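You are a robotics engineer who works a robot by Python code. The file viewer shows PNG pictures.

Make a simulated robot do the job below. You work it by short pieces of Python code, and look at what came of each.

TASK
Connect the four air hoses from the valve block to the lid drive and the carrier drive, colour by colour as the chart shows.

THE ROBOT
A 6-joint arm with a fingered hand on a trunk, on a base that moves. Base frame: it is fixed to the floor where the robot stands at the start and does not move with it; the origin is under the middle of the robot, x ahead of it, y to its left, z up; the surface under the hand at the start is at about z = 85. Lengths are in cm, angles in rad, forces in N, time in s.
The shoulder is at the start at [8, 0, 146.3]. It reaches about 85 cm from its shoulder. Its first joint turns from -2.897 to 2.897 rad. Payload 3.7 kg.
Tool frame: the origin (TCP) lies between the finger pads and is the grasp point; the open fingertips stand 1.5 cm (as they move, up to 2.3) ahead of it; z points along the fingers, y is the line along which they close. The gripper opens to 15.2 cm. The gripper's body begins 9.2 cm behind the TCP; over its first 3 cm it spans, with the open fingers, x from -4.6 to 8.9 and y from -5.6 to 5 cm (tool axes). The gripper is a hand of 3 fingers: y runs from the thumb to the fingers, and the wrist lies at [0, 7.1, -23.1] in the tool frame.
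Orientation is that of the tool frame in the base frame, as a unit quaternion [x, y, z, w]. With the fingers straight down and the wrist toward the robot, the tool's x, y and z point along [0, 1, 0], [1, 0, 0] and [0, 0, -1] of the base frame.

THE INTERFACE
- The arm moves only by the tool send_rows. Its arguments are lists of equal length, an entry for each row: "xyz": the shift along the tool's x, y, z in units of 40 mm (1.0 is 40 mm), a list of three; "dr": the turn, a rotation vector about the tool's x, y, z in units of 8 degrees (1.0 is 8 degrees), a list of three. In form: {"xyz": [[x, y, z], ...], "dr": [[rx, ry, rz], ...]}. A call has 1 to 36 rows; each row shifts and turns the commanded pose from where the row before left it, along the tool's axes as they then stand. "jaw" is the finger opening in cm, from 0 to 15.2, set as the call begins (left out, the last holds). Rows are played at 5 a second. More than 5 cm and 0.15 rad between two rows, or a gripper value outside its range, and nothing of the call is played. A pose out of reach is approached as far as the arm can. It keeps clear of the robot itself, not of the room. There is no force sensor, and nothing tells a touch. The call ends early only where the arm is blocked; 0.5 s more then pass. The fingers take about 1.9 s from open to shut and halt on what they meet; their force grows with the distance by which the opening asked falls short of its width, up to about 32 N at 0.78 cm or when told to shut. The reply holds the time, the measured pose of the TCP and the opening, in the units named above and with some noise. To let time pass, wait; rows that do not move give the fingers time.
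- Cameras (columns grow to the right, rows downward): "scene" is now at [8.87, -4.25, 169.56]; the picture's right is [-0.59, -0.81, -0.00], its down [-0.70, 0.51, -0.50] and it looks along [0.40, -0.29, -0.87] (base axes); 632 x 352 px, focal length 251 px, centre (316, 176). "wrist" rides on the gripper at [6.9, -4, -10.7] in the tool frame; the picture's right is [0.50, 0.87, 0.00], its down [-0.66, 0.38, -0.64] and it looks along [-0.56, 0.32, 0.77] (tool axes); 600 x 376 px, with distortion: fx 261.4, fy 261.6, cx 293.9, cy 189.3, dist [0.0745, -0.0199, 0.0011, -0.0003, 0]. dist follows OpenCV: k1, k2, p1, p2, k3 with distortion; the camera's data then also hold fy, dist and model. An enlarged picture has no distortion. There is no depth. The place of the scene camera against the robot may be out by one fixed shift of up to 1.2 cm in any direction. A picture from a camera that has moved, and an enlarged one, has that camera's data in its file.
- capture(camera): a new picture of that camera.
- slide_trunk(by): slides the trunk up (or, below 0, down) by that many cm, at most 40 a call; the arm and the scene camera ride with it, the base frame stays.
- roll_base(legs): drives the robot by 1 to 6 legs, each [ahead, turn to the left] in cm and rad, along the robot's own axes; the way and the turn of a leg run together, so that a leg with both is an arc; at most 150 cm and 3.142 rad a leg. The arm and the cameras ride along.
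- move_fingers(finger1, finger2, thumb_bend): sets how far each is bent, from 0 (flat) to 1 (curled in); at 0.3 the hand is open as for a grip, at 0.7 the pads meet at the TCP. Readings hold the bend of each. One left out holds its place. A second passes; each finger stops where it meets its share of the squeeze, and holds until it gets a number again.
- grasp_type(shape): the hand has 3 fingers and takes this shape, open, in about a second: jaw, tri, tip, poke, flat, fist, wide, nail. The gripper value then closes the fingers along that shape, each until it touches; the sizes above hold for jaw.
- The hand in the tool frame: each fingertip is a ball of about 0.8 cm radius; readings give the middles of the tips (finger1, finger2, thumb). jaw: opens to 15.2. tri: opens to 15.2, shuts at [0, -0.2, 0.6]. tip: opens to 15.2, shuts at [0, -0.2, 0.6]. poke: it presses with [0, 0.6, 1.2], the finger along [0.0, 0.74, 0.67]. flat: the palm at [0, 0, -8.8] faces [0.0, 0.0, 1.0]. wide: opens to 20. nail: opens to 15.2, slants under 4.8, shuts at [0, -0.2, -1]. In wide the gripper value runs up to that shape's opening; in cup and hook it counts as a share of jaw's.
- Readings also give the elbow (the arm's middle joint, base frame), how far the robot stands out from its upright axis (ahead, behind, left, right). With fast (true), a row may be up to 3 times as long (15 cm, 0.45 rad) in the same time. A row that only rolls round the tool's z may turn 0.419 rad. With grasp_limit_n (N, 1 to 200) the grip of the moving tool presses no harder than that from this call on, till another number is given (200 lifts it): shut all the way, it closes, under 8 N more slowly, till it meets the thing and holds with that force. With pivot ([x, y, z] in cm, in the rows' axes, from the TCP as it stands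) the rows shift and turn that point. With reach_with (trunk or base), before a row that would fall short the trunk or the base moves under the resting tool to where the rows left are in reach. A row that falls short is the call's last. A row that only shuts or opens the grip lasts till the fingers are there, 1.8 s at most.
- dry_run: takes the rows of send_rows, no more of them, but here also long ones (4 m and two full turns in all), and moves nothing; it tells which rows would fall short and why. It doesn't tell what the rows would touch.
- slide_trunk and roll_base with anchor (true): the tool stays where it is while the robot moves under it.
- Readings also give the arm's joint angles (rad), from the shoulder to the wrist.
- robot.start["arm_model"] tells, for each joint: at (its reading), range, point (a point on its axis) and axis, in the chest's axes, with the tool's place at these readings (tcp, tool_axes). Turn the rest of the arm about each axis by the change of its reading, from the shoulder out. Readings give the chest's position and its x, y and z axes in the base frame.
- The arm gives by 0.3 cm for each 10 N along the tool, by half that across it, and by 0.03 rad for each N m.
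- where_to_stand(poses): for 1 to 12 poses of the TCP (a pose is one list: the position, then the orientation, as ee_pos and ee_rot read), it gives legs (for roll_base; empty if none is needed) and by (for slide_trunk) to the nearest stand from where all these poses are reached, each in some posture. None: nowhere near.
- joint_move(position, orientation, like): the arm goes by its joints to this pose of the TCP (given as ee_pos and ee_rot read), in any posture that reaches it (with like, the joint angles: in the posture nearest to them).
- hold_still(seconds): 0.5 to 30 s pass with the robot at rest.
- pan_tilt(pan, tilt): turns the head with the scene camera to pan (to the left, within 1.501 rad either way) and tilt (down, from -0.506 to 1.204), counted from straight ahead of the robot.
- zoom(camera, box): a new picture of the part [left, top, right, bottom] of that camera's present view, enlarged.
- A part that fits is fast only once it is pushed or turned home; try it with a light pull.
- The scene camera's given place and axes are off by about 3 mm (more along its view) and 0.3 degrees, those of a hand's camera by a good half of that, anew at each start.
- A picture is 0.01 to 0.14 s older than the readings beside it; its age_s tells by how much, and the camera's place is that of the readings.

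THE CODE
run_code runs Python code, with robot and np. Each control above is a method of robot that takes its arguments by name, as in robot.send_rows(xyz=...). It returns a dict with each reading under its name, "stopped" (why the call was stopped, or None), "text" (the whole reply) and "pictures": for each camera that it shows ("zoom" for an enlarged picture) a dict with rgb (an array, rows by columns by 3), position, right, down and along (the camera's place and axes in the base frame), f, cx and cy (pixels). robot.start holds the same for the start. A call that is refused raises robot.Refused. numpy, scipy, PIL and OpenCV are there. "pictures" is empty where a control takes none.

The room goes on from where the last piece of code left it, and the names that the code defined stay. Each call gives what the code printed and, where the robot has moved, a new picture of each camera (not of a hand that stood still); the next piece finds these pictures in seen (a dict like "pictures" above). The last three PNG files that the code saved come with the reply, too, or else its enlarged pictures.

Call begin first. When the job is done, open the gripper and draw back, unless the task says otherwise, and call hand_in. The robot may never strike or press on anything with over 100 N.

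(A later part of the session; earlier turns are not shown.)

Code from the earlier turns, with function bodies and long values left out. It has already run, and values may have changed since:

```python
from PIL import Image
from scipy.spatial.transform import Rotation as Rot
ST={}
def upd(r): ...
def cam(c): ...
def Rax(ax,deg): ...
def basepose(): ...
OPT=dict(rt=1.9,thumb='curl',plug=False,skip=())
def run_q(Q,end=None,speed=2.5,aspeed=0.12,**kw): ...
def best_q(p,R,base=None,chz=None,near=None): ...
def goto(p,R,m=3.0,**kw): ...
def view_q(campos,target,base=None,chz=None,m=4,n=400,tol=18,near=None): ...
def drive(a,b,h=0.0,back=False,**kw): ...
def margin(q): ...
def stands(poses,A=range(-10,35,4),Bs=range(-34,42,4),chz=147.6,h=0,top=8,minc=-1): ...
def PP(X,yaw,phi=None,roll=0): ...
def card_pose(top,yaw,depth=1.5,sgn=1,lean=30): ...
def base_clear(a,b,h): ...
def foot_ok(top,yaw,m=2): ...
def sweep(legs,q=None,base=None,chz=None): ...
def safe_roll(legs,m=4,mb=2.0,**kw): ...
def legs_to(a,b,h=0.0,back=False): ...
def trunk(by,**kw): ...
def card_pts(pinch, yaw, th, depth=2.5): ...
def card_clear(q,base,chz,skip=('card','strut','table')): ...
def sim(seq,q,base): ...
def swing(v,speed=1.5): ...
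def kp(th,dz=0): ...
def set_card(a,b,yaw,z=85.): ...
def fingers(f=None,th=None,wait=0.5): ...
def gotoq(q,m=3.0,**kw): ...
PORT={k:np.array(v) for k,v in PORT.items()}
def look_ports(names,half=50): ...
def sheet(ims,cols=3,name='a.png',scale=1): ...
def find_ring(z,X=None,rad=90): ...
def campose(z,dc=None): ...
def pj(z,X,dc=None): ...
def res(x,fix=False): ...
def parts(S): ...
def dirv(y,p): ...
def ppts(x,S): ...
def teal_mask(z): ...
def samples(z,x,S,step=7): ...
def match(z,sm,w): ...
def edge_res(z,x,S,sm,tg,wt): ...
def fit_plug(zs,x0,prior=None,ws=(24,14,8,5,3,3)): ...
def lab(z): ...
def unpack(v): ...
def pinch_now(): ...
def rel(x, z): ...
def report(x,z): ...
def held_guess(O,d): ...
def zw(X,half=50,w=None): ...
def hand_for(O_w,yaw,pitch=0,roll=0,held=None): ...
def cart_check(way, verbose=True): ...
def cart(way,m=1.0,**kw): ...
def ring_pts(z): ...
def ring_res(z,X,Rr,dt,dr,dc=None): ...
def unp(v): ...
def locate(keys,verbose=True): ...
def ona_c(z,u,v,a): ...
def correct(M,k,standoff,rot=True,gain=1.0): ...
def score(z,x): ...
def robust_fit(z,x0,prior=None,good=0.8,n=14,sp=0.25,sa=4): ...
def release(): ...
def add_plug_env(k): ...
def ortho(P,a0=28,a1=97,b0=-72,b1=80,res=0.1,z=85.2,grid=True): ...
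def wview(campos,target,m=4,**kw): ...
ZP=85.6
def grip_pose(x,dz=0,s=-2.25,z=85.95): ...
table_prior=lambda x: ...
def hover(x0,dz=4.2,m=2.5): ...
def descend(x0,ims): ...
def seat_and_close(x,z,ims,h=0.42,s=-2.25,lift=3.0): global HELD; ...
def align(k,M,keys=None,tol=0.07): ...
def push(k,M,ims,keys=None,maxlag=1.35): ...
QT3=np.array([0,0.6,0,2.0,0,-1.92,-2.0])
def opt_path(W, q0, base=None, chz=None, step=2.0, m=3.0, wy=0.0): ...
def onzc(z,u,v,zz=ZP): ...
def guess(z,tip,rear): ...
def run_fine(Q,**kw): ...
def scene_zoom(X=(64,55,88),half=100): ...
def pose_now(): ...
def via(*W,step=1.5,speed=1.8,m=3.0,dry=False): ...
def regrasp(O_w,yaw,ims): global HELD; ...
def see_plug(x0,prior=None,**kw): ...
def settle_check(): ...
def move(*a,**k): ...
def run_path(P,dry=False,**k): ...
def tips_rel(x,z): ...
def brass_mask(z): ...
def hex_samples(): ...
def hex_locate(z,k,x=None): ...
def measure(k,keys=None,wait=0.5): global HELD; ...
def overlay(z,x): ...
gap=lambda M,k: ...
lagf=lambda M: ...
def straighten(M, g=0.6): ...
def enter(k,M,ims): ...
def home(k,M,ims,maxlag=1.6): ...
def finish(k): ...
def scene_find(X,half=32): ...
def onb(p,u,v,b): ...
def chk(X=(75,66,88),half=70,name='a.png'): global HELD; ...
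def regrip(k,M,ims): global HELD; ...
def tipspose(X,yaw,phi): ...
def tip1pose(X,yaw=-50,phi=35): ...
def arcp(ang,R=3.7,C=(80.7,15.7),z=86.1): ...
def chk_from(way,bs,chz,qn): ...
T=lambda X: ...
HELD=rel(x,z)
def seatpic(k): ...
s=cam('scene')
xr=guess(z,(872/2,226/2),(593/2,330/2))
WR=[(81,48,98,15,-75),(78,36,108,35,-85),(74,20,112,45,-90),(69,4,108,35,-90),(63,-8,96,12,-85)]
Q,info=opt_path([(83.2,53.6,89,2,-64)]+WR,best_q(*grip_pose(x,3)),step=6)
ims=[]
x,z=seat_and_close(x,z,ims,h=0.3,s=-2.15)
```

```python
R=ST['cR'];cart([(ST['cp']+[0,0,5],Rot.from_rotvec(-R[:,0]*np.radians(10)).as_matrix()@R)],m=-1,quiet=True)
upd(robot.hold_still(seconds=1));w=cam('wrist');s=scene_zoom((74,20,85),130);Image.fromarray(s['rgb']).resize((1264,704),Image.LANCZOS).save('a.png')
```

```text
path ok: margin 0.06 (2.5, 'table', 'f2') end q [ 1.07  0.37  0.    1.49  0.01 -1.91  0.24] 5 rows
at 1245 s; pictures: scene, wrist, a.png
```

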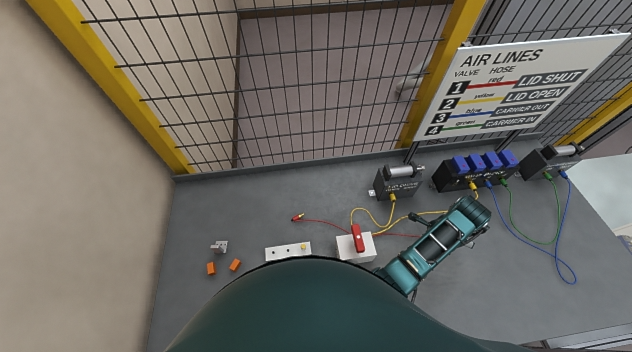

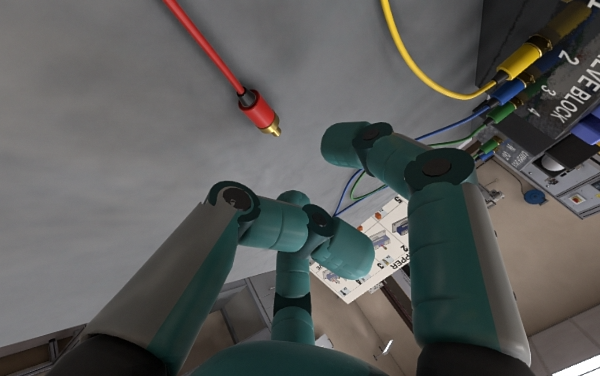

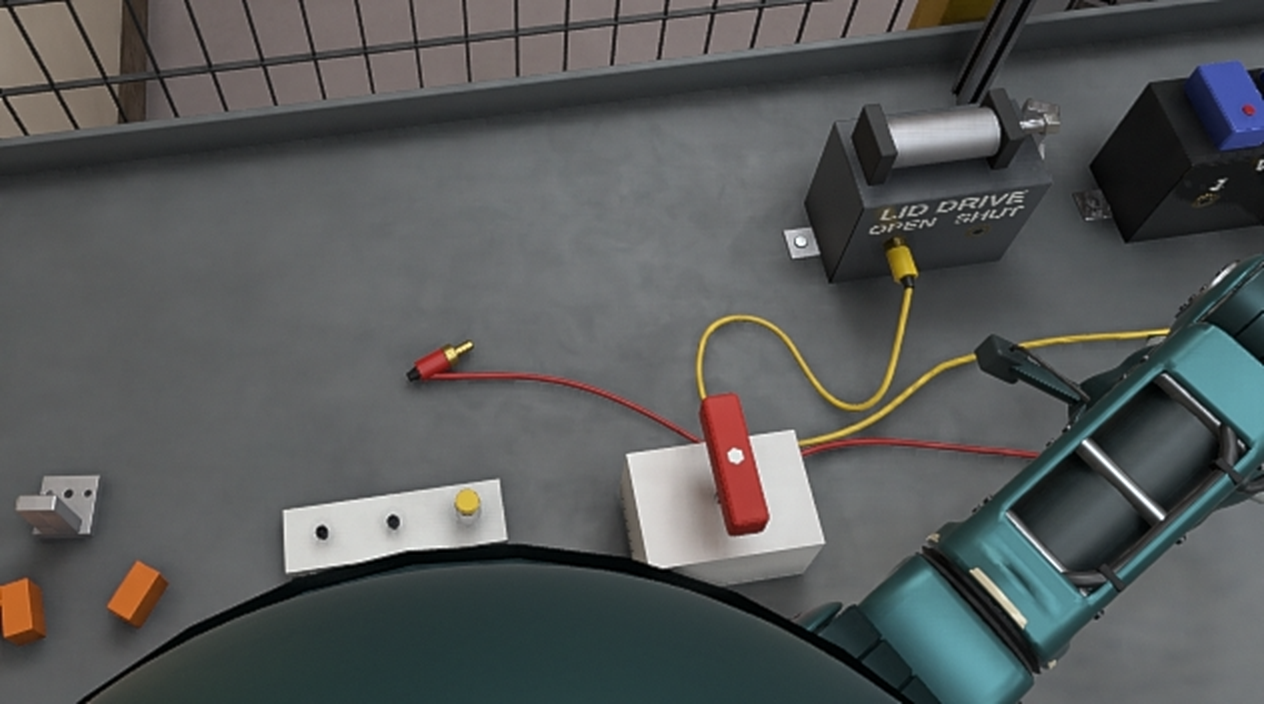

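```python
xh=guess(w,(279,134),(241,92));print(xh,np.degrees(xh[3]))
xt=guess(s,(471/2,345/2),(409/2,377/2));print(xt,np.degrees(xt[3]))
poses=[grip_pose(xh),grip_pose(xh,3.5)]+[PP([a,b,zz],0) for b in (-20.9,-4.3) for a,zz in ((70,90.8),(75,90.3),(72.5,94))]
print(stands(poses,A=range(10,34,2),Bs=range(-15,15,3),chz=147.3,top=25))
print(stands(poses+[PP([74,27,86],20)],A=range(10,34,2),Bs=range(-15,15,3),chz=147.3,top=25))
```

```text
len 5.416055136394032
[ 59.69 -14.59  85.6   -1.81   0.02] -103.88548967080834
len 4.861453212485532
[75.61 32.32 85.6  -1.2   0.02] -68.51671327032524
[(0.17, 12, -12), (0.12, 14, -12), (0.11, 14, -9), (0.11, 14, -15), (0.11, 12, -15), (0.1, 14, -6), (0.08, 14, -3), (0.07, 16, -12), (0.07, 16, -15), (0.06, 16, 0), (0.06, 16, -3), (0.06, 16, -6), (0.06, 16, -9), (0.06, 12, -9), (0.04, 18, 3), (0.04, 18, -12), (0.03, 18, 0), (0.03, 18, -9), (0.03, 18, -15), (0.02, 20, 6), (0.02, 18, -3), (0.02, 18, -6), (0.01, 24, 12), (0.01, 22, 9), (0.01, 20, 3)]
[(0.02, 20, 6), (0.01, 24, 12), (0.01, 22, 9), (0.01, 20, 3), (-0.0, 20, 0), (-0.01, 26, 12), (-0.01, 24, 9), (-0.01, 22, 6), (-0.02, 22, 3)]
at 1245 s; pictures: none, as the robot has not moved
```

```python
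allp=poses+[PP([74,27,86],20),PP([74,27,90],20)]
for bs in [(18,8,0),(17,6,0)]:
  for chz in (147.3,144):
    print(bs,chz,[(lambda q:None if q is None else round(float(margin(q)),2))(best_q(*P,base=bs,chz=chz,near=np.array([0,.4,0,1.2,0,-1.6,0]))) for P in allp])
R=ST['cR'];cart([(ST['cp']+[0,0,6],Rot.from_rotvec(-R[:,0]*np.radians(14)).as_matrix()@R)],m=1,quiet=True)
trunk(147.5-basepose()[1])
safe_roll([[-20,0]])
gotoq(QT3,m=5,quiet=True)
L=legs_to(8,7,0);print(L);safe_roll(L)
(a,b,h),_=basepose();t=np.arctan2(7-b,17.5-a);safe_roll([[0,t-h],[np.hypot(7-b,17.5-a),0]])
```

```text
(18, 8, 0) 147.3 [0.46, 0.32, 0.37, None, 0.3, 0.14, 0.26, 0.06, 0.29, 0.29]
(18, 8, 0) 144 [0.33, 0.2, 0.22, 0.17, 0.16, 0.02, 0.13, None, 0.33, 0.15]
(17, 6, 0) 147.3 [0.48, 0.34, 0.35, None, 0.28, 0.15, 0.27, 0.07, 0.06, 0.35]
(17, 6, 0) 144 [0.35, 0.21, 0.21, 0.2, 0.14, 0.02, 0.14, None, 0.37, 0.2]
path ok: margin 0.06 (7.83, 'keyh', 'fore') end q [ 1.04  0.25  0.    1.8  -0.05 -1.87  0.25] 5 rows
t 1247.4 p [ 60.16 -11.11 104.22] cmd [ 60.16 -11.11 104.22] rot err deg 0.0 open 3.88 q [ 1.04  0.25  0.    1.8  -0.05 -1.87  0.24] base [30.02 33.02] 0.007 chestz 147.52 stopped None
sweep ((13.67, 'keyh', 'cam'), 6.7, array([ 9.82, 33.  ,  0.01]))
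t 1249.7 p [ 39.91 -11.38 104.11] cmd [ 39.91 -11.38 104.11] rot err deg 0.0 open 3.87 q [ 1.04  0.25  0.    1.8  -0.05 -1.87  0.24] base [ 9.71 32.98] 0.011 chestz 147.64 stopped None
chest ((np.float64(9.721670823747857), np.float64(32.969481591233574), np.float64(0.0072773399464982624)), np.float64(147.64)) stands out [35.9, 26.8, 30.4, 47.7]
[[0, np.float64(-1.645076469344768)], [np.float64(26.076817511000495), 0], [0, np.float64(1.6377307687134017)]]
sweep ((20.29, 'keyh', 'f1'), 8.2, array([8., 7., 0.]))
t 1266.6 p [ 65.6   16.95 122.24] cmd [ 65.6   16.95 122.24] rot err deg 0.0 open 3.87 q [ 0.    0.61  0.    2.    0.01 -1.92 -2.  ] base [8.06 7.55] 0.018 chestz 147.5 stopped None
chest ((np.float64(8.123322253449064), np.float64(7.362121675619007), np.float64(0.01980355954530022)), np.float64(147.5)) stands out [60.1, 26.8, 30.4, 30.4]
sweep ((16.21, 'fence', 'f2'), 19.9, array([17.5 ,  7.  , -0.04]))
t 1268.8 p [ 75.46  13.18 122.35] cmd [ 75.46  13.18 122.35] rot err deg 0.0 open 3.88 q [ 0.    0.61  0.    1.99  0.01 -1.92 -2.  ] base [17.1   7.01] -0.041 chestz 147.54 stopped None
chest ((np.float64(17.373312063918267), np.float64(7.006891459820968), np.float64(-0.0380557152315002)), np.float64(147.54)) stands out [60.1, 26.8, 30.4, 30.4]
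at 1269 s; pictures: scene, wrist
```

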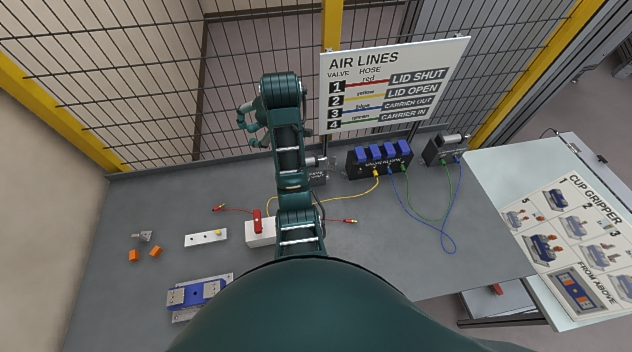

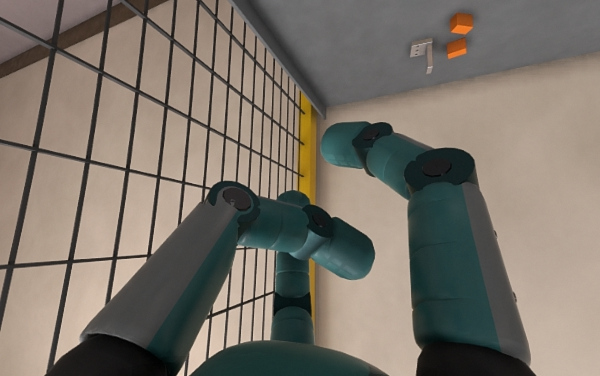

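```python
trunk(143.5-basepose()[1])
z=scene_find(xh[:3],24)
w=hover(xh,4.2)
ims=[];x,z=descend(xh,ims);sheet(ims,2,name='b.png')
```

```text
t 1270.0 p [ 75.39  13.34 118.39] cmd [ 75.39  13.34 118.39] rot err deg 0.0 open 3.87 q [ 0.01  0.61  0.    2.    0.01 -1.92 -2.  ] base [17.08  7.01] -0.041 chestz 143.61 stopped None
t 1277.1 p [ 60.64 -11.46  90.23] cmd [ 60.48 -11.4   90.24] rot err deg 0.21 open 3.87 q [ 0.3   0.27  0.    1.51  0.18 -1.8   1.51] base [17.08  7.01] -0.041 chestz 143.61 stopped None
fit med 0.02 score 0.98 plug [ 59.98 -14.09  85.61] yaw,pitch [-104.47    1.28] | grip at s=-1.40 axis off (tool) [-0.01 -2.16  3.96] lean 28.6 side -0.7
path ok: margin 0.20 (2.98, 'table', 'f1') end q [ 0.29  0.27  0.    1.45  0.18 -1.73  1.52] 3 rows
t 1279.0 p [ 60.92 -11.01  88.4 ] cmd [ 60.8  -10.91  88.54] rot err deg 0.17 open 3.88 q [ 0.29  0.27  0.    1.45  0.18 -1.73  1.52] base [17.08  7.01] -0.041 chestz 143.61 stopped None
fit med 0.46 score 0.96 plug [ 59.97 -14.02  85.5 ] yaw,pitch [-104.46    1.28] | grip at s=-1.91 axis off (tool) [-0.16 -0.42  0.76] lean 28.6 side -0.1
at 1280 s; pictures: scene, wrist, a.png, b.png
```

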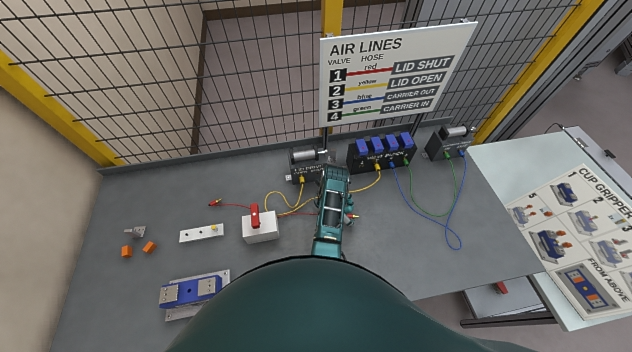

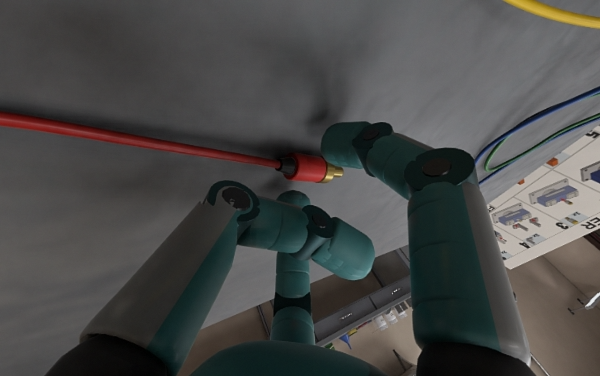

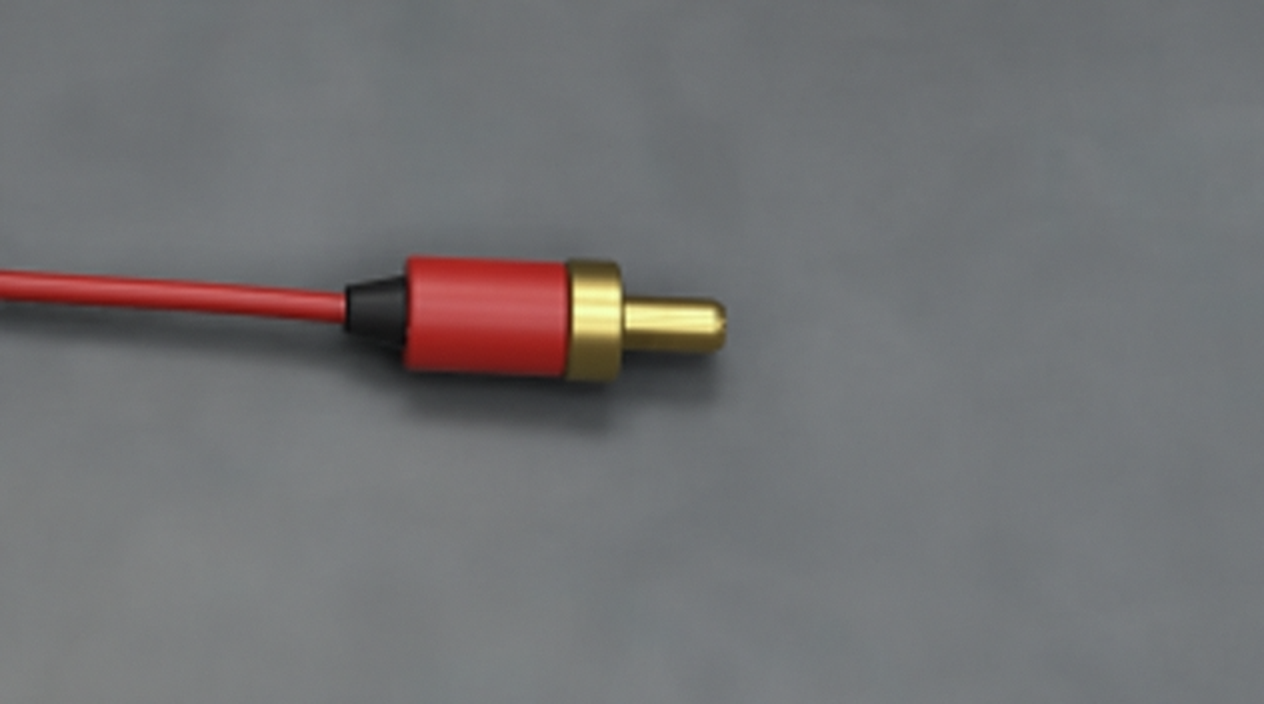

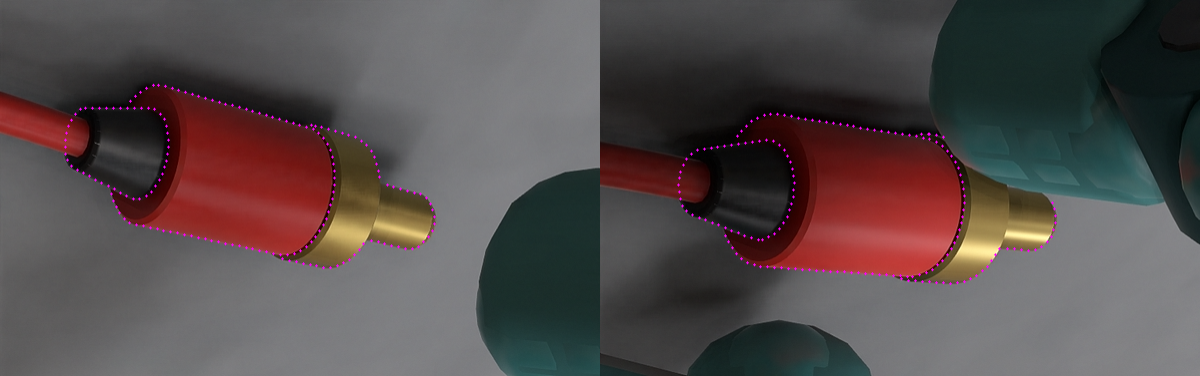

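```python
ims=[];x,z=seat_and_close(x,z,ims,h=0.33,s=-2.15)
cart([hand_for([61,-20,90],-80,4),hand_for([65,-24,92],-35,6),hand_for([72.5,-24,93.5],0,3)],quiet=True)
M=measure('v1');ims.append(overlay(M['z'],M['x']));sheet(ims,3)
```

```text
fit med 0.42 score 0.95 plug [ 59.94 -14.02  85.66] yaw,pitch [-104.54    1.16] | grip at s=-2.11 axis off (tool) [ 0.06 -0.22  0.41] lean 28.6 side -0.2
bend [0.66, 0.65, 1.0] [[1.4, 0.84, 0.54], [-1.51, 0.91, 0.68], [0.08, 2.99, -4.04]]
bend [0.68, 0.65, 1.0] [[0.9, 0.6, 0.58], [-1.43, 0.75, 0.77], [-0.11, 3.07, -4.09]]
fit med 0.48 score 0.93 plug [ 60.08 -13.82  85.69] yaw,pitch [-98.31   1.01] | grip at s=-1.91 axis off (tool) [-0.24 -0.27  0.54] lean 29.0 side 6.1
fit med 0.45 score 0.95 plug [ 59.87 -13.9   88.27] yaw,pitch [-96.9    2.05] | grip at s=-1.98 axis off (tool) [-0.33 -0.3   0.67] lean 27.6 side 7.5
[[0.9, 0.6, 0.58], [-1.43, 0.75, 0.77], [-0.11, 3.07, -4.09]]
path ok: margin 0.02 (2.45, 'p_v2', 'f2') end q [ 0.62  0.6   0.    1.12 -0.08 -1.86 -0.54] 24 rows
rings ['v1'] dt [ 0.06 -0.01  0.13] res 0.006 
  fit 0.93 tip-port [-3.22 -3.24  3.1 ] gap 4.62 yaw,pitch [0.06 2.96] | s -1.98 off 0.75 lean 27.4 side 7.5 lag [-0.01 -0.11 -0.15]
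at 1293 s; pictures: scene, wrist, a.png
```

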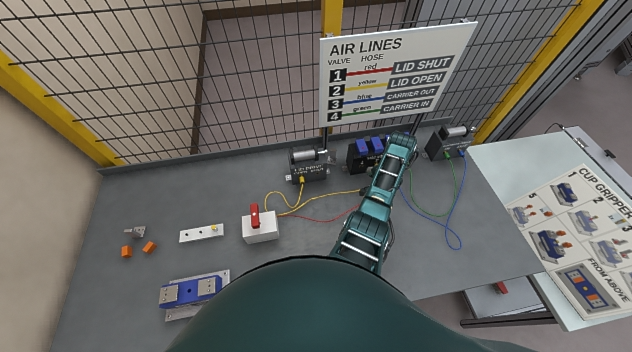

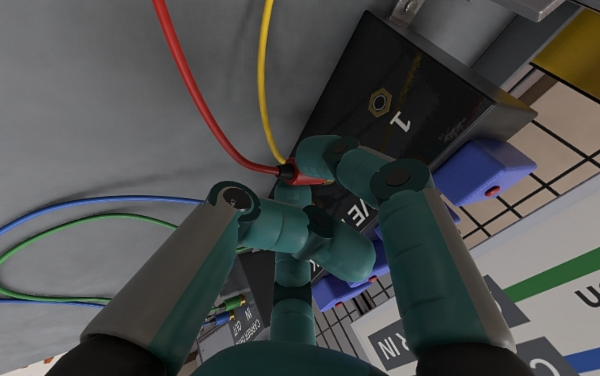

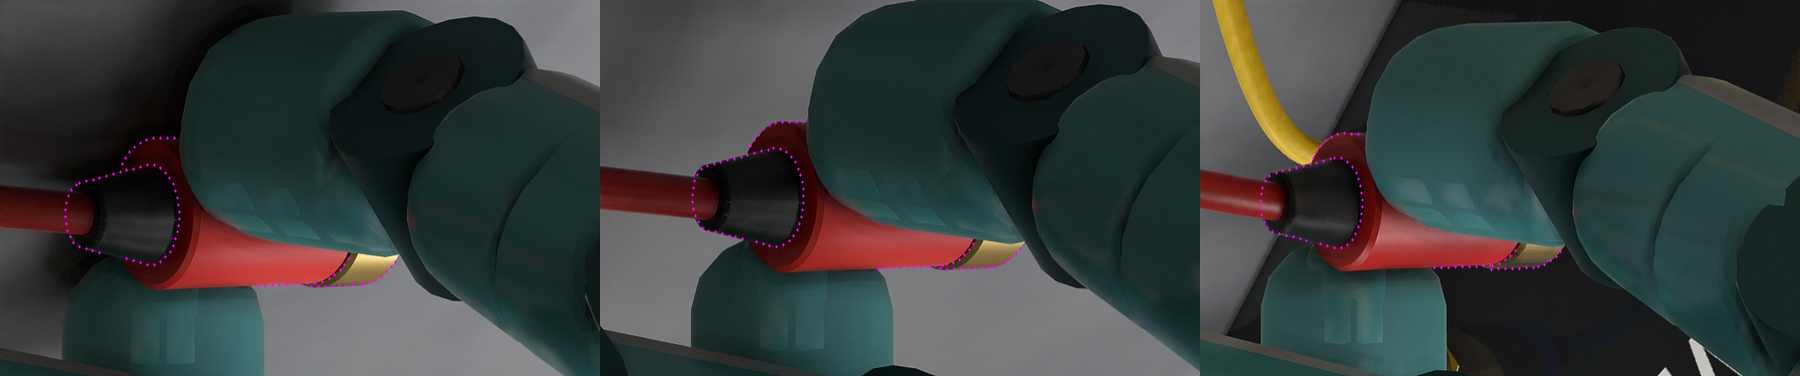

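```python
p0,R0=ST['cp'].copy(),ST['cR'].copy()
c=np.cross(M['d'],[1,0,0]);dR=Rot.from_rotvec(c).as_matrix();arm=M['tip']-(M['z']['tp']+M['dt'])
p=p0+arm-dR@arm+PORT['v1']-M['tip'];R=dR@R0
cart([(p+[-2.5,0,1.5],R),(p+[-1.4,0,0],R)],m=0.5,quiet=True)
M=measure('v1');ims=[overlay(M['z'],M['x'])]
move(p+[-0.4,0,0],R,step=0.5,quiet=True);M=measure('v1');ims.append(overlay(M['z'],M['x']));sheet(ims,2)
```

```text
path ok: margin 0.10 (1.2, 'valve', 'plug') end q [ 0.53  0.64  0.    0.95 -0.09 -1.78 -0.44] 6 rows
no rings
hex not seen 
  fit 0.95 tip-port [-1.46  0.07  0.05] gap 2.87 yaw,pitch [0.21 0.33] | s -2.00 off 0.79 lean 27.1 side 7.8 lag [-0.11 -0.02 -0.08]
no rings
hex not seen 
  fit 0.94 tip-port [-0.31  0.11  0.15] gap 1.72 yaw,pitch [0.38 0.15] | s -1.99 off 0.78 lean 27.3 side 7.9 lag [0.05 0.   0.02]
at 1297 s; pictures: scene, wrist, a.png
```

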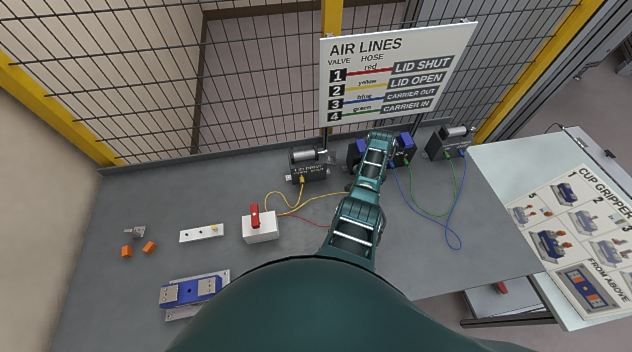

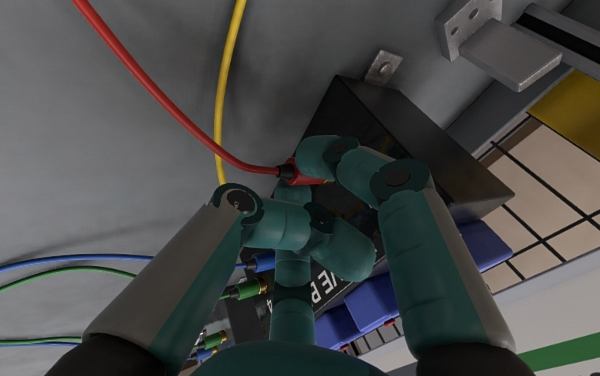

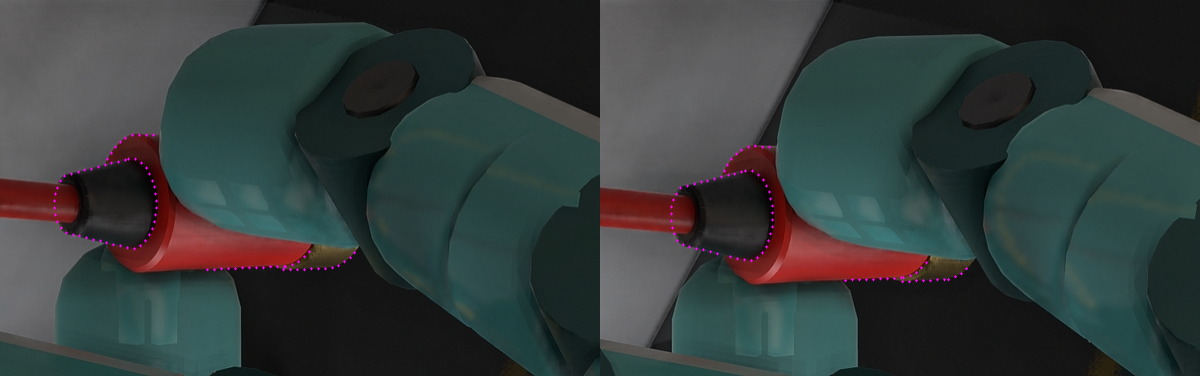

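```python
ims=[];M=enter('v1',M,ims);sheet(ims,2)
```

```text
no rings
hex not seen 
  fit 0.91 tip-port [ 0.1  -0.05 -0.03] gap 1.31 yaw,pitch [ 0.58 -0.59] | s -1.94 off 0.74 lean 28.1 side 8.1 lag [-0.08 -0.16 -0.08]
Traceback (most recent call last):
  File "code211", line 1, in <module>
    ims=[];M=enter('v1',M,ims);sheet(ims,2)
             ~~~~~^^^^^^^^^^^^
  File "code113", line 10, in enter
    assert gap(M,k)<1.3,'not entered'
           ^^^^^^^^^^^^
AssertionError: not entered
at 1298 s; pictures: scene, wrist, 2098_zoom.png, 2100_zoom.png
```

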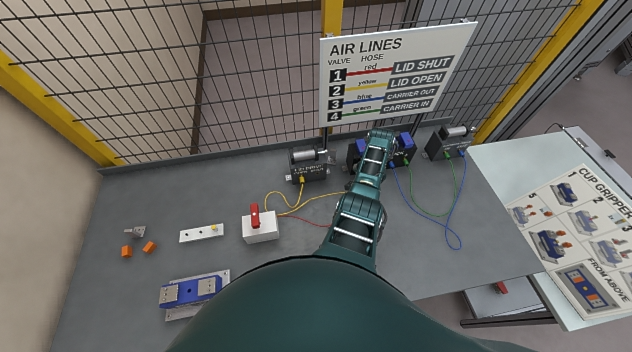

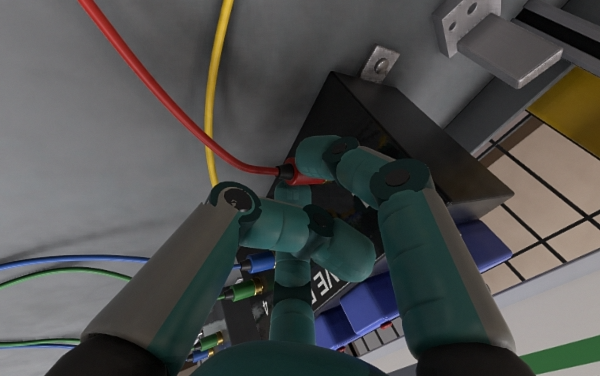

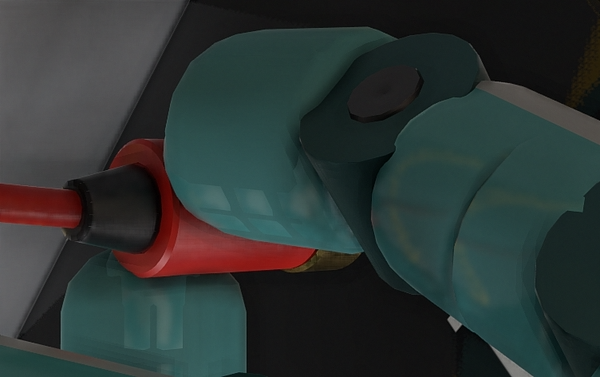

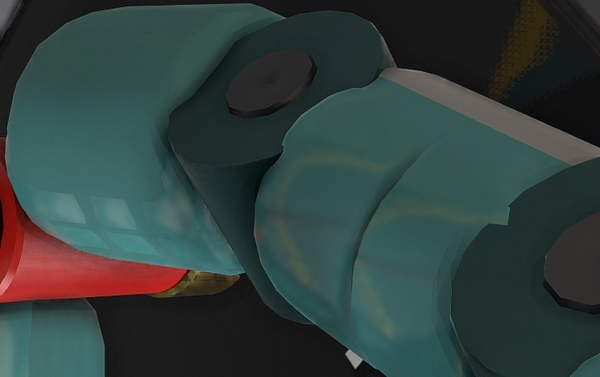

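```python
move(ST['cp']+[0.25,0,0],step=0.2,quiet=True);M=measure('v1');M=measure('v1')
```

```text
no rings
hex not seen 
  fit 0.93 tip-port [ 0.31 -0.05 -0.02] gap 1.09 yaw,pitch [-0.05 -0.32] | s -1.95 off 0.78 lean 27.7 side 7.6 lag [-0.14 -0.07 -0.06]
no rings
hex not seen 
  fit 0.93 tip-port [ 0.27 -0.01 -0.01] gap 1.13 yaw,pitch [-0.08 -0.44] | s -1.92 off 0.75 lean 27.9 side 7.6 lag [-0.14 -0.07 -0.07]
at 1300 s; pictures: scene, wrist, 2107_zoom.png, 2110_zoom.png, 2112_zoom.png
```

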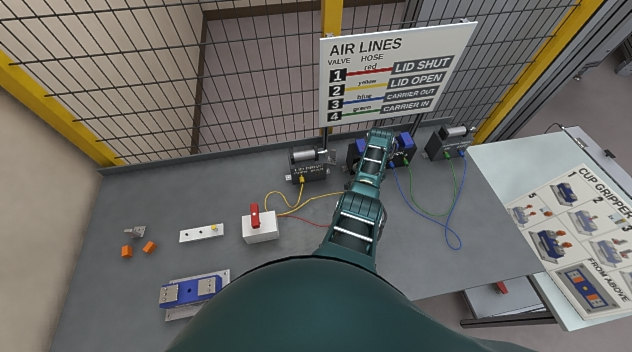

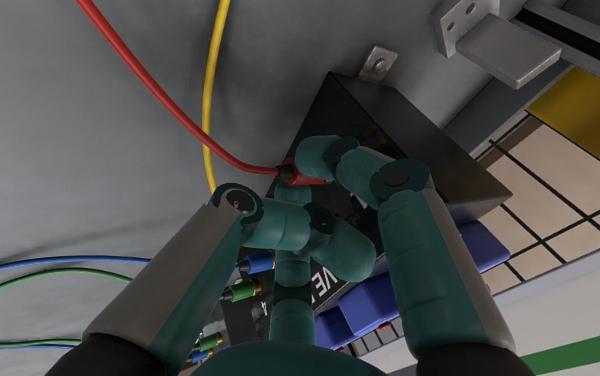

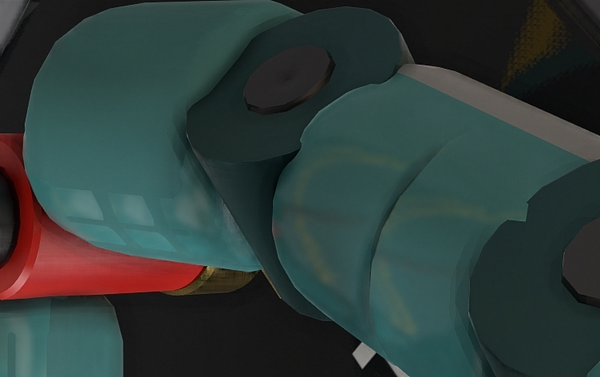

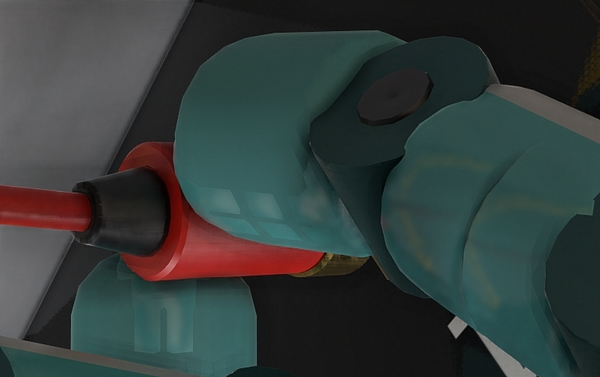

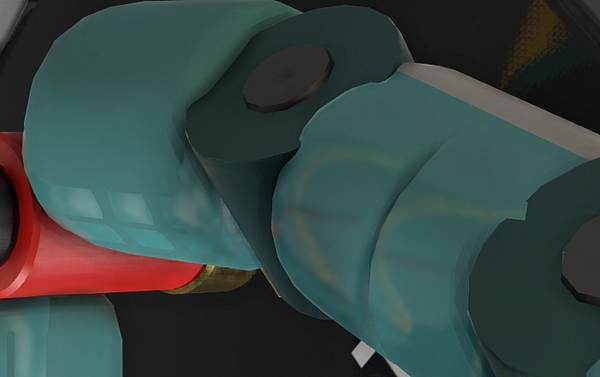

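```python
ims=[]
for i in range(3):
    move(ST['cp']+[min(0.4,max(0.2,gap(M,'v1')-0.55)),0,0]+straighten(M),step=0.3,quiet=True);M=measure('v1')
    if gap(M,'v1')<0.72 or lagf(M)[0]<-0.45: break
ims.append(overlay(M['z'],M['x']));sheet(ims,1)
```

```text
no rings
hex not seen 
  fit 0.89 tip-port [0.67 0.05 0.02] gap 0.74 yaw,pitch [-0.26 -0.89] | s -1.90 off 0.74 lean 28.3 side 7.4 lag [-0.12 -0.   -0.  ]
no rings
hex not seen 
  fit 0.89 tip-port [0.67 0.05 0.07] gap 0.73 yaw,pitch [0.01 0.56] | s -1.88 off 0.73 lean 26.9 side 7.6 lag [-0.31 -0.   -0.02]
no rings
hex not seen 
  fit 0.90 tip-port [0.73 0.02 0.06] gap 0.67 yaw,pitch [0.28 0.49] | s -1.81 off 0.69 lean 26.8 side 8.0 lag [-0.38 -0.08 -0.08]
at 1303 s; pictures: scene, wrist, a.png
```

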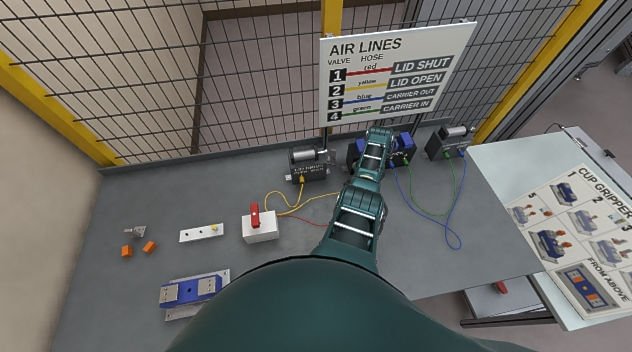

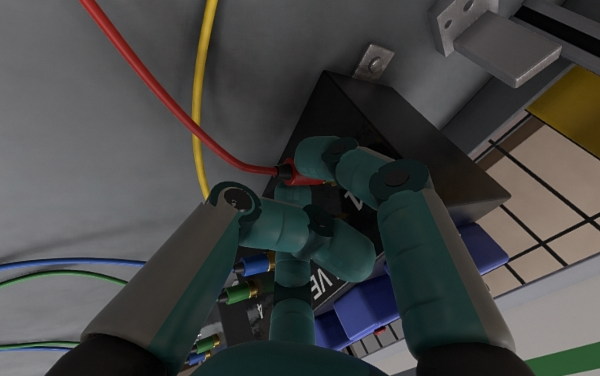

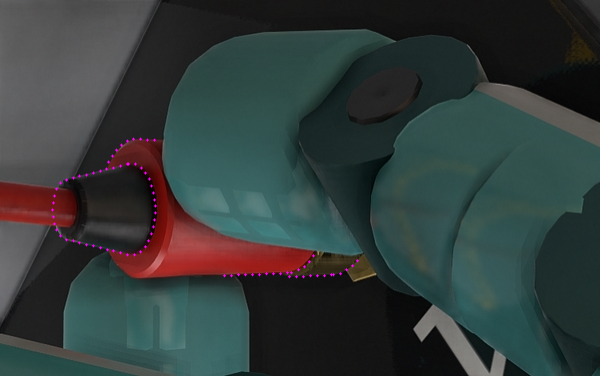

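```python
ims=[];M=regrip('v1',M,ims);sheet(ims,2);print(ST['q'])
```

```text
bend [0.64, 0.63, 1.0] [[1.75, 1.06, 0.64], [-1.87, 1.12, 0.61], [-0.02, 3.09, -4.02]]
no rings
hex n=27 dt [0.08 0.02 0.01] res 0.024 
  fit 0.90 tip-port [0.83 0.05 0.03] gap 0.58 yaw,pitch [-0.64 -0.26] | s -1.68 off 0.63 lean 27.7 side 7.0 lag [ 0.13  0.01 -0.13]
bend [0.64, 0.64, 0.99] [[1.75, 1.06, 0.64], [-1.76, 1.04, 0.55], [0.07, 2.93, -3.97]]
fit med 0.45 score 0.89 plug [ 76.44 -20.93  90.38] yaw,pitch [-0.5  -0.13] | grip at s=-2.11 axis off (tool) [-0.04 -0.02  0.04] lean 30.1 side -0.4
bend [0.66, 0.66, 1.0] [[1.36, 0.85, 0.61], [-1.26, 0.71, 0.76], [-0.03, 3.04, -3.94]]
no rings
hex n=22 dt [ 0.05  0.12 -0.05] res 0.022 
  fit 0.86 tip-port [0.84 0.03 0.02] gap 0.56 yaw,pitch [-0.84  2.43] | s -2.14 off 0.25 lean 27.6 side -0.7 lag [ 0.15  0.05 -0.1 ]
[[1.36, 0.85, 0.61], [-1.26, 0.71, 0.76], [-0.03, 2.87, -4.06]]
[ 0.53  0.7   0.    0.78 -0.1  -1.63 -0.57]
at 1311 s; pictures: scene, wrist, a.png
```

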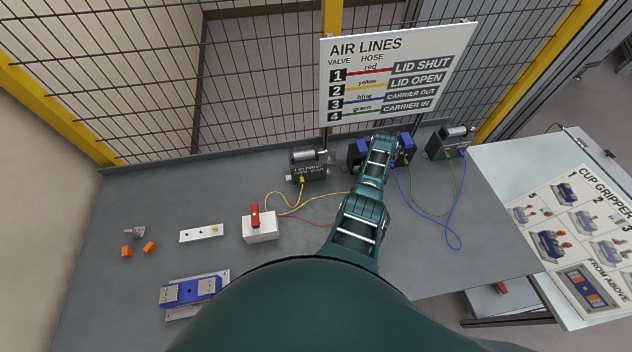

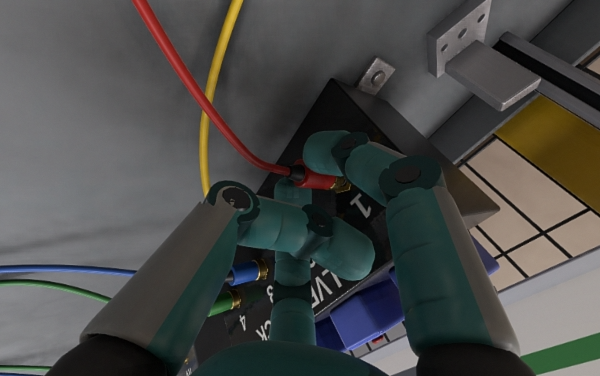

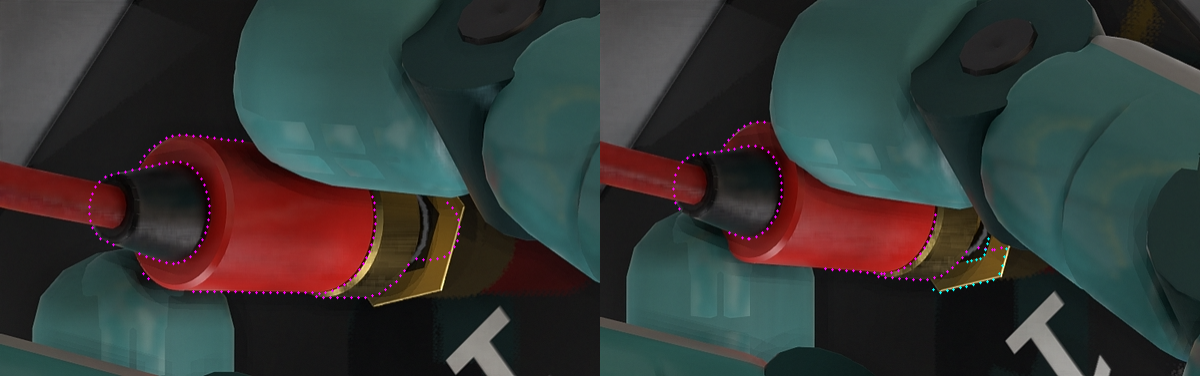

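```python
ims=[];M=home('v1',M,ims,maxlag=1.25)
im2=[seatpic('v1')]
move(ST['cp']+[-0.45,0,0],step=0.2,quiet=True);M=measure('v1');im2.append(seatpic('v1'))
move(ST['cp']+[0.45,0,0],step=0.2,quiet=True)
Image.fromarray(np.hstack(im2)).save('a.png')
```

```text
no rings
hex n=18 dt [0.07 0.02 0.06] res 0.024 
  fit 0.88 tip-port [0.86 0.01 0.  ] gap 0.54 yaw,pitch [0.22 1.38] | s -2.14 off 0.28 lean 28.6 side 0.2 lag [ 0.17 -0.01 -0.14]
no rings
hex n=18 dt [0.12 0.04 0.12] res 0.024 
  fit 0.85 tip-port [0.85 0.01 0.01] gap 0.55 yaw,pitch [0.72 1.54] | s -2.09 off 0.27 lean 28.4 side 0.7 lag [-0.05 -0.05 -0.18]
no rings
hex n=17 dt [ 0.04  0.07 -0.02] res 0.024 
  fit 0.91 tip-port [0.82 0.02 0.03] gap 0.58 yaw,pitch [0.63 0.89] | s -2.08 off 0.29 lean 28.9 side 0.7 lag [-0.31 -0.02 -0.15]
no rings
hex n=18 dt [0.13 0.1  0.05] res 0.023 
  fit 0.86 tip-port [0.91 0.01 0.01] gap 0.49 yaw,pitch [0.64 1.36] | s -2.03 off 0.26 lean 28.3 side 0.7 lag [-0.42 -0.07 -0.25]
no rings
hex n=19 dt [0.11 0.1  0.06] res 0.020 
  fit 0.92 tip-port [0.92 0.06 0.04] gap 0.48 yaw,pitch [0.05 0.23] | s -2.03 off 0.28 lean 29.3 side 0.2 lag [-0.65  0.01 -0.17]
no rings
hex not seen 
  fit 0.81 tip-port [1.31 0.07 0.1 ] gap 0.09 yaw,pitch [-0.11  0.1 ] | s -2.05 off 0.30 lean 29.5 side -0.1 lag [-0.53  0.03 -0.09]
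no rings
hex n=12 dt [0.02 0.04 0.01] res 0.018 
  fit 0.83 tip-port [1.33 0.08 0.04] gap 0.07 yaw,pitch [-0.15 -0.01] | s -2.01 off 0.27 lean 29.5 side -0.1 lag [-0.67  0.04 -0.17]
no rings
hex not seen 
  fit 0.81 tip-port [1.41 0.05 0.01] gap -0.00 yaw,pitch [-0.26  0.04] | s -2.11 off 0.29 lean 30.0 side -0.2 lag [ 0.02  0.   -0.11]
no rings
hex not seen 
  fit 0.80 tip-port [ 1.34 -0.04  0.03] gap 0.06 yaw,pitch [-0.4  -0.04] | s -2.19 off 0.32 lean 30.3 side -0.4 lag [ 0.28 -0.07 -0.06]
PULL TEST True gap 0.06 pull lag 0.28
no rings
hex not seen 
  fit 0.80 tip-port [ 1.23 -0.    0.1 ] gap 0.17 yaw,pitch [-0.89 -0.08] | s -2.22 off 0.34 lean 30.3 side -0.9 lag [0.24 0.03 0.04]
at 1325 s; pictures: scene, wrist, a.png
```

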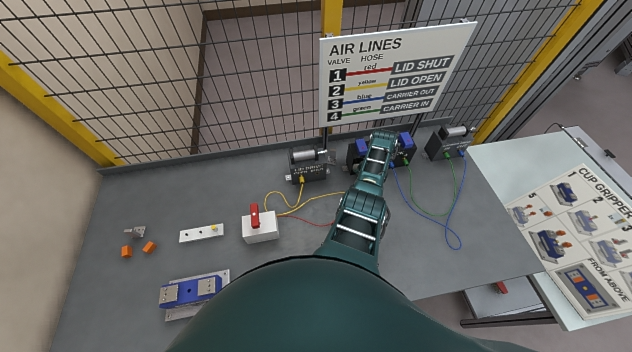

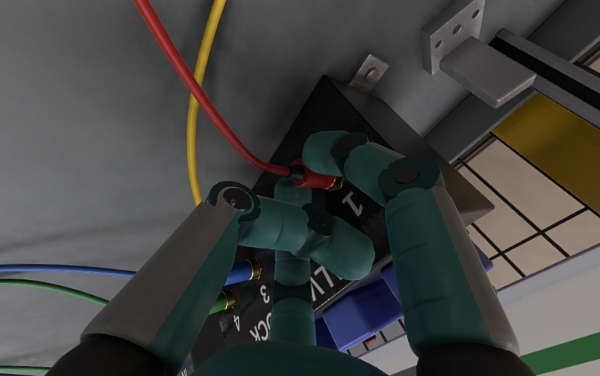

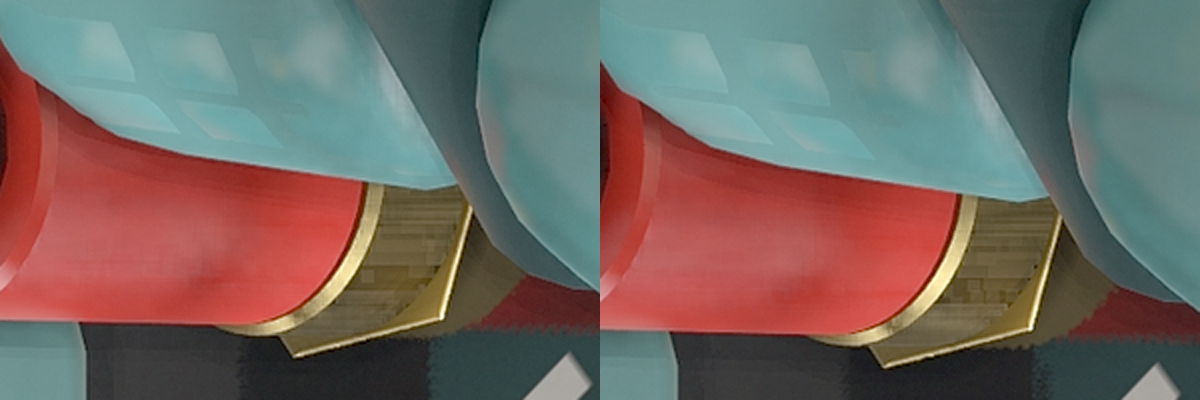

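```python
finish('v1')
cart([(ST['cp']+[-4,0,7],Rax('y',-14)@ST['cR'])],quiet=True)
z=scene_find((74,24,ZP),50)
```

```text
bend [0.64, 0.64, 1.0] [[1.75, 1.05, 0.55], [-1.74, 0.98, 0.6], [0.0, 3.01, -3.97]]
bend [0.61, 0.61, 1.0] [[2.2, 1.32, 0.68], [-2.18, 1.3, 0.6], [0.03, 2.88, -3.96]]
path ok: margin 0.19 (1.38, 'valve', 'f2') end q [ 0.56  0.61  0.    1.08 -0.06 -1.78 -0.61] 4 rows
t 1329.3 p [ 72.65 -20.74  94.18] cmd [ 72.78 -20.76  94.2 ] rot err deg 0.24 open 3.87 q [ 0.56  0.61  0.    1.08 -0.06 -1.78 -0.61] base [17.08  7.01] -0.041 chestz 143.57 stopped None
v1 seat [-0.17  0.17  0.07] [-1.51 -0.45] 0.88
path ok: margin 0.05 (2.63, 'valve', 'f1') end q [ 0.69  0.4   0.    1.63  0.1  -1.92 -0.69] 7 rows
at 1331 s; pictures: scene, wrist, b.png, a.png
```

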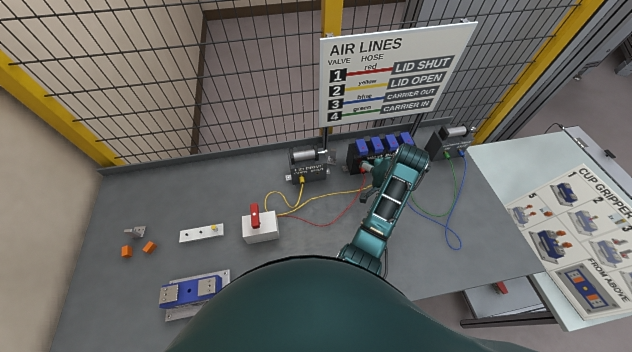

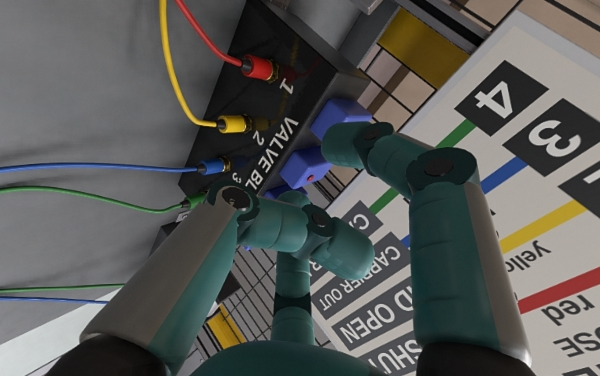

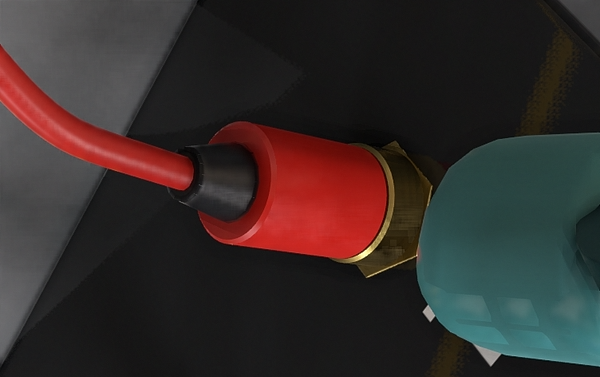

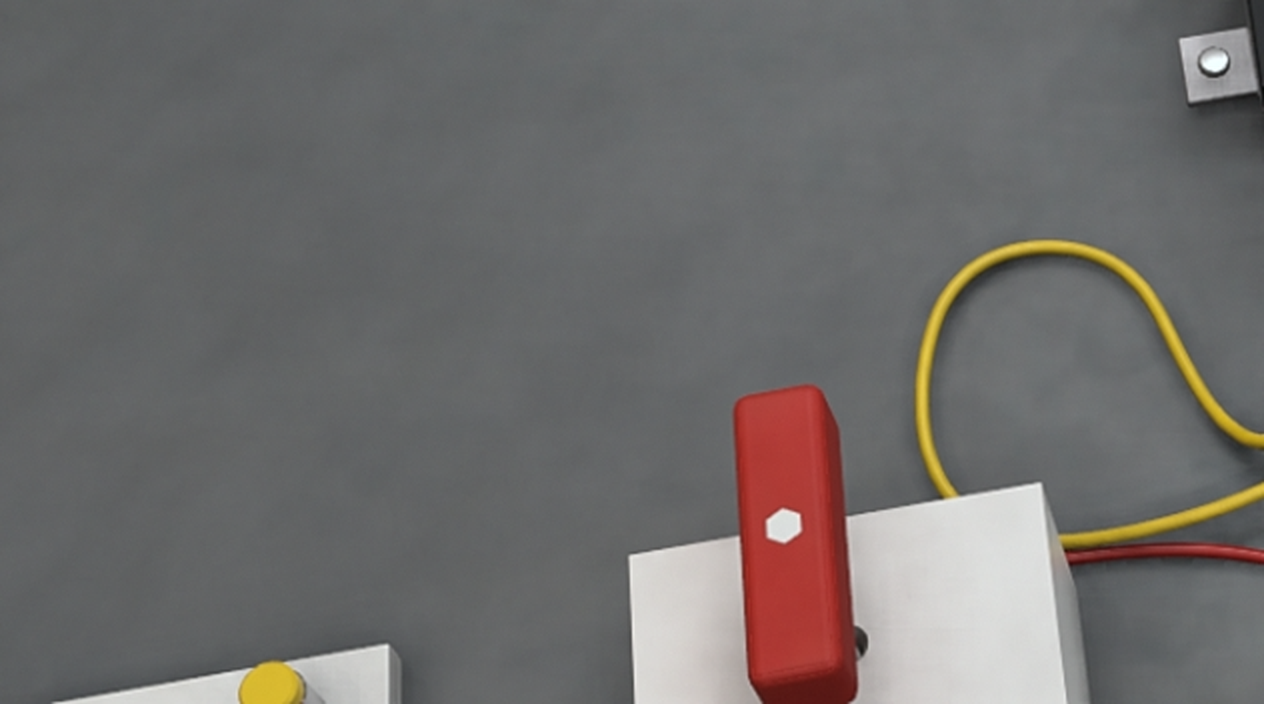

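```python
w=wview((75,24,106),(67,19,85),m=4)
z=zw([67,19,85.6],130);Image.fromarray(z['rgb']).resize((1200,752)).save('a.png')
Image.fromarray(ortho([w],52,90,-2,42,res=0.045,z=85.4)).save('b.png')
```

```text
Traceback (most recent call last):
  File "code217", line 1, in <module>
    w=wview((75,24,106),(67,19,85),m=4)
  File "code79", line 23, in wview
    b=view_q(np.array(campos,float),target,m=m,**kw);assert b is not None,'no view'
                                                            ^^^^^^^^^^^^^
AssertionError: no view
at 1331 s; pictures: none, as the robot has not moved
```

```python
best=None
for cp in [(72,22,110),(70,30,108),(72,10,108),(74,32,102),(68,20,114),(76,14,104),(72,36,100)]:
    v=view_q(np.array(cp,float),(67,19,85),m=4,tol=30);print(cp,v)
    if v is not None and best is None: best=v
gotoq(best[1],m=4,quiet=True);upd(robot.hold_still(seconds=0.5));w=cam('wrist')
z=zw([67,19,85.6],130);Image.fromarray(z['rgb']).resize((1200,752)).save('a.png')
Image.fromarray(ortho([w],52,90,-2,42,res=0.045,z=85.4)).save('b.png')
```

```text
(72, 22, 110) (np.float64(5.050113973848773), array([-0.68,  0.81,  0.  ,  0.62, -1.08, -1.5 , -1.77]), np.float64(4.26007876539139))
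(70, 30, 108) (np.float64(5.735239775693094), array([-0.88,  0.69,  0.  ,  0.6 , -1.36, -1.27, -1.87]), np.float64(4.502062773381156))
(72, 10, 108) (np.float64(3.4329394788326733), array([ 0.18,  0.25,  0.  ,  1.7 ,  0.82, -1.77,  1.59]), np.float64(4.503200325717928))
(74, 32, 102) (np.float64(4.015468246569137), array([-0.38,  0.85,  0.  ,  0.66,  0.23, -1.81,  1.08]), np.float64(4.895001841352493))
(68, 20, 114) (np.float64(4.160674954275769), array([-0.53,  1.03,  0.  ,  0.46, -0.55, -1.93, -1.78]), np.float64(6.073960559874204))
(76, 14, 104) None
(72, 36, 100) (np.float64(4.765884800535872), array([-0.56,  0.94,  0.  ,  0.44, -0.04, -1.72,  1.23]), np.float64(4.814423659972571))
at 1342 s; pictures: scene, wrist, a.png, b.png
```

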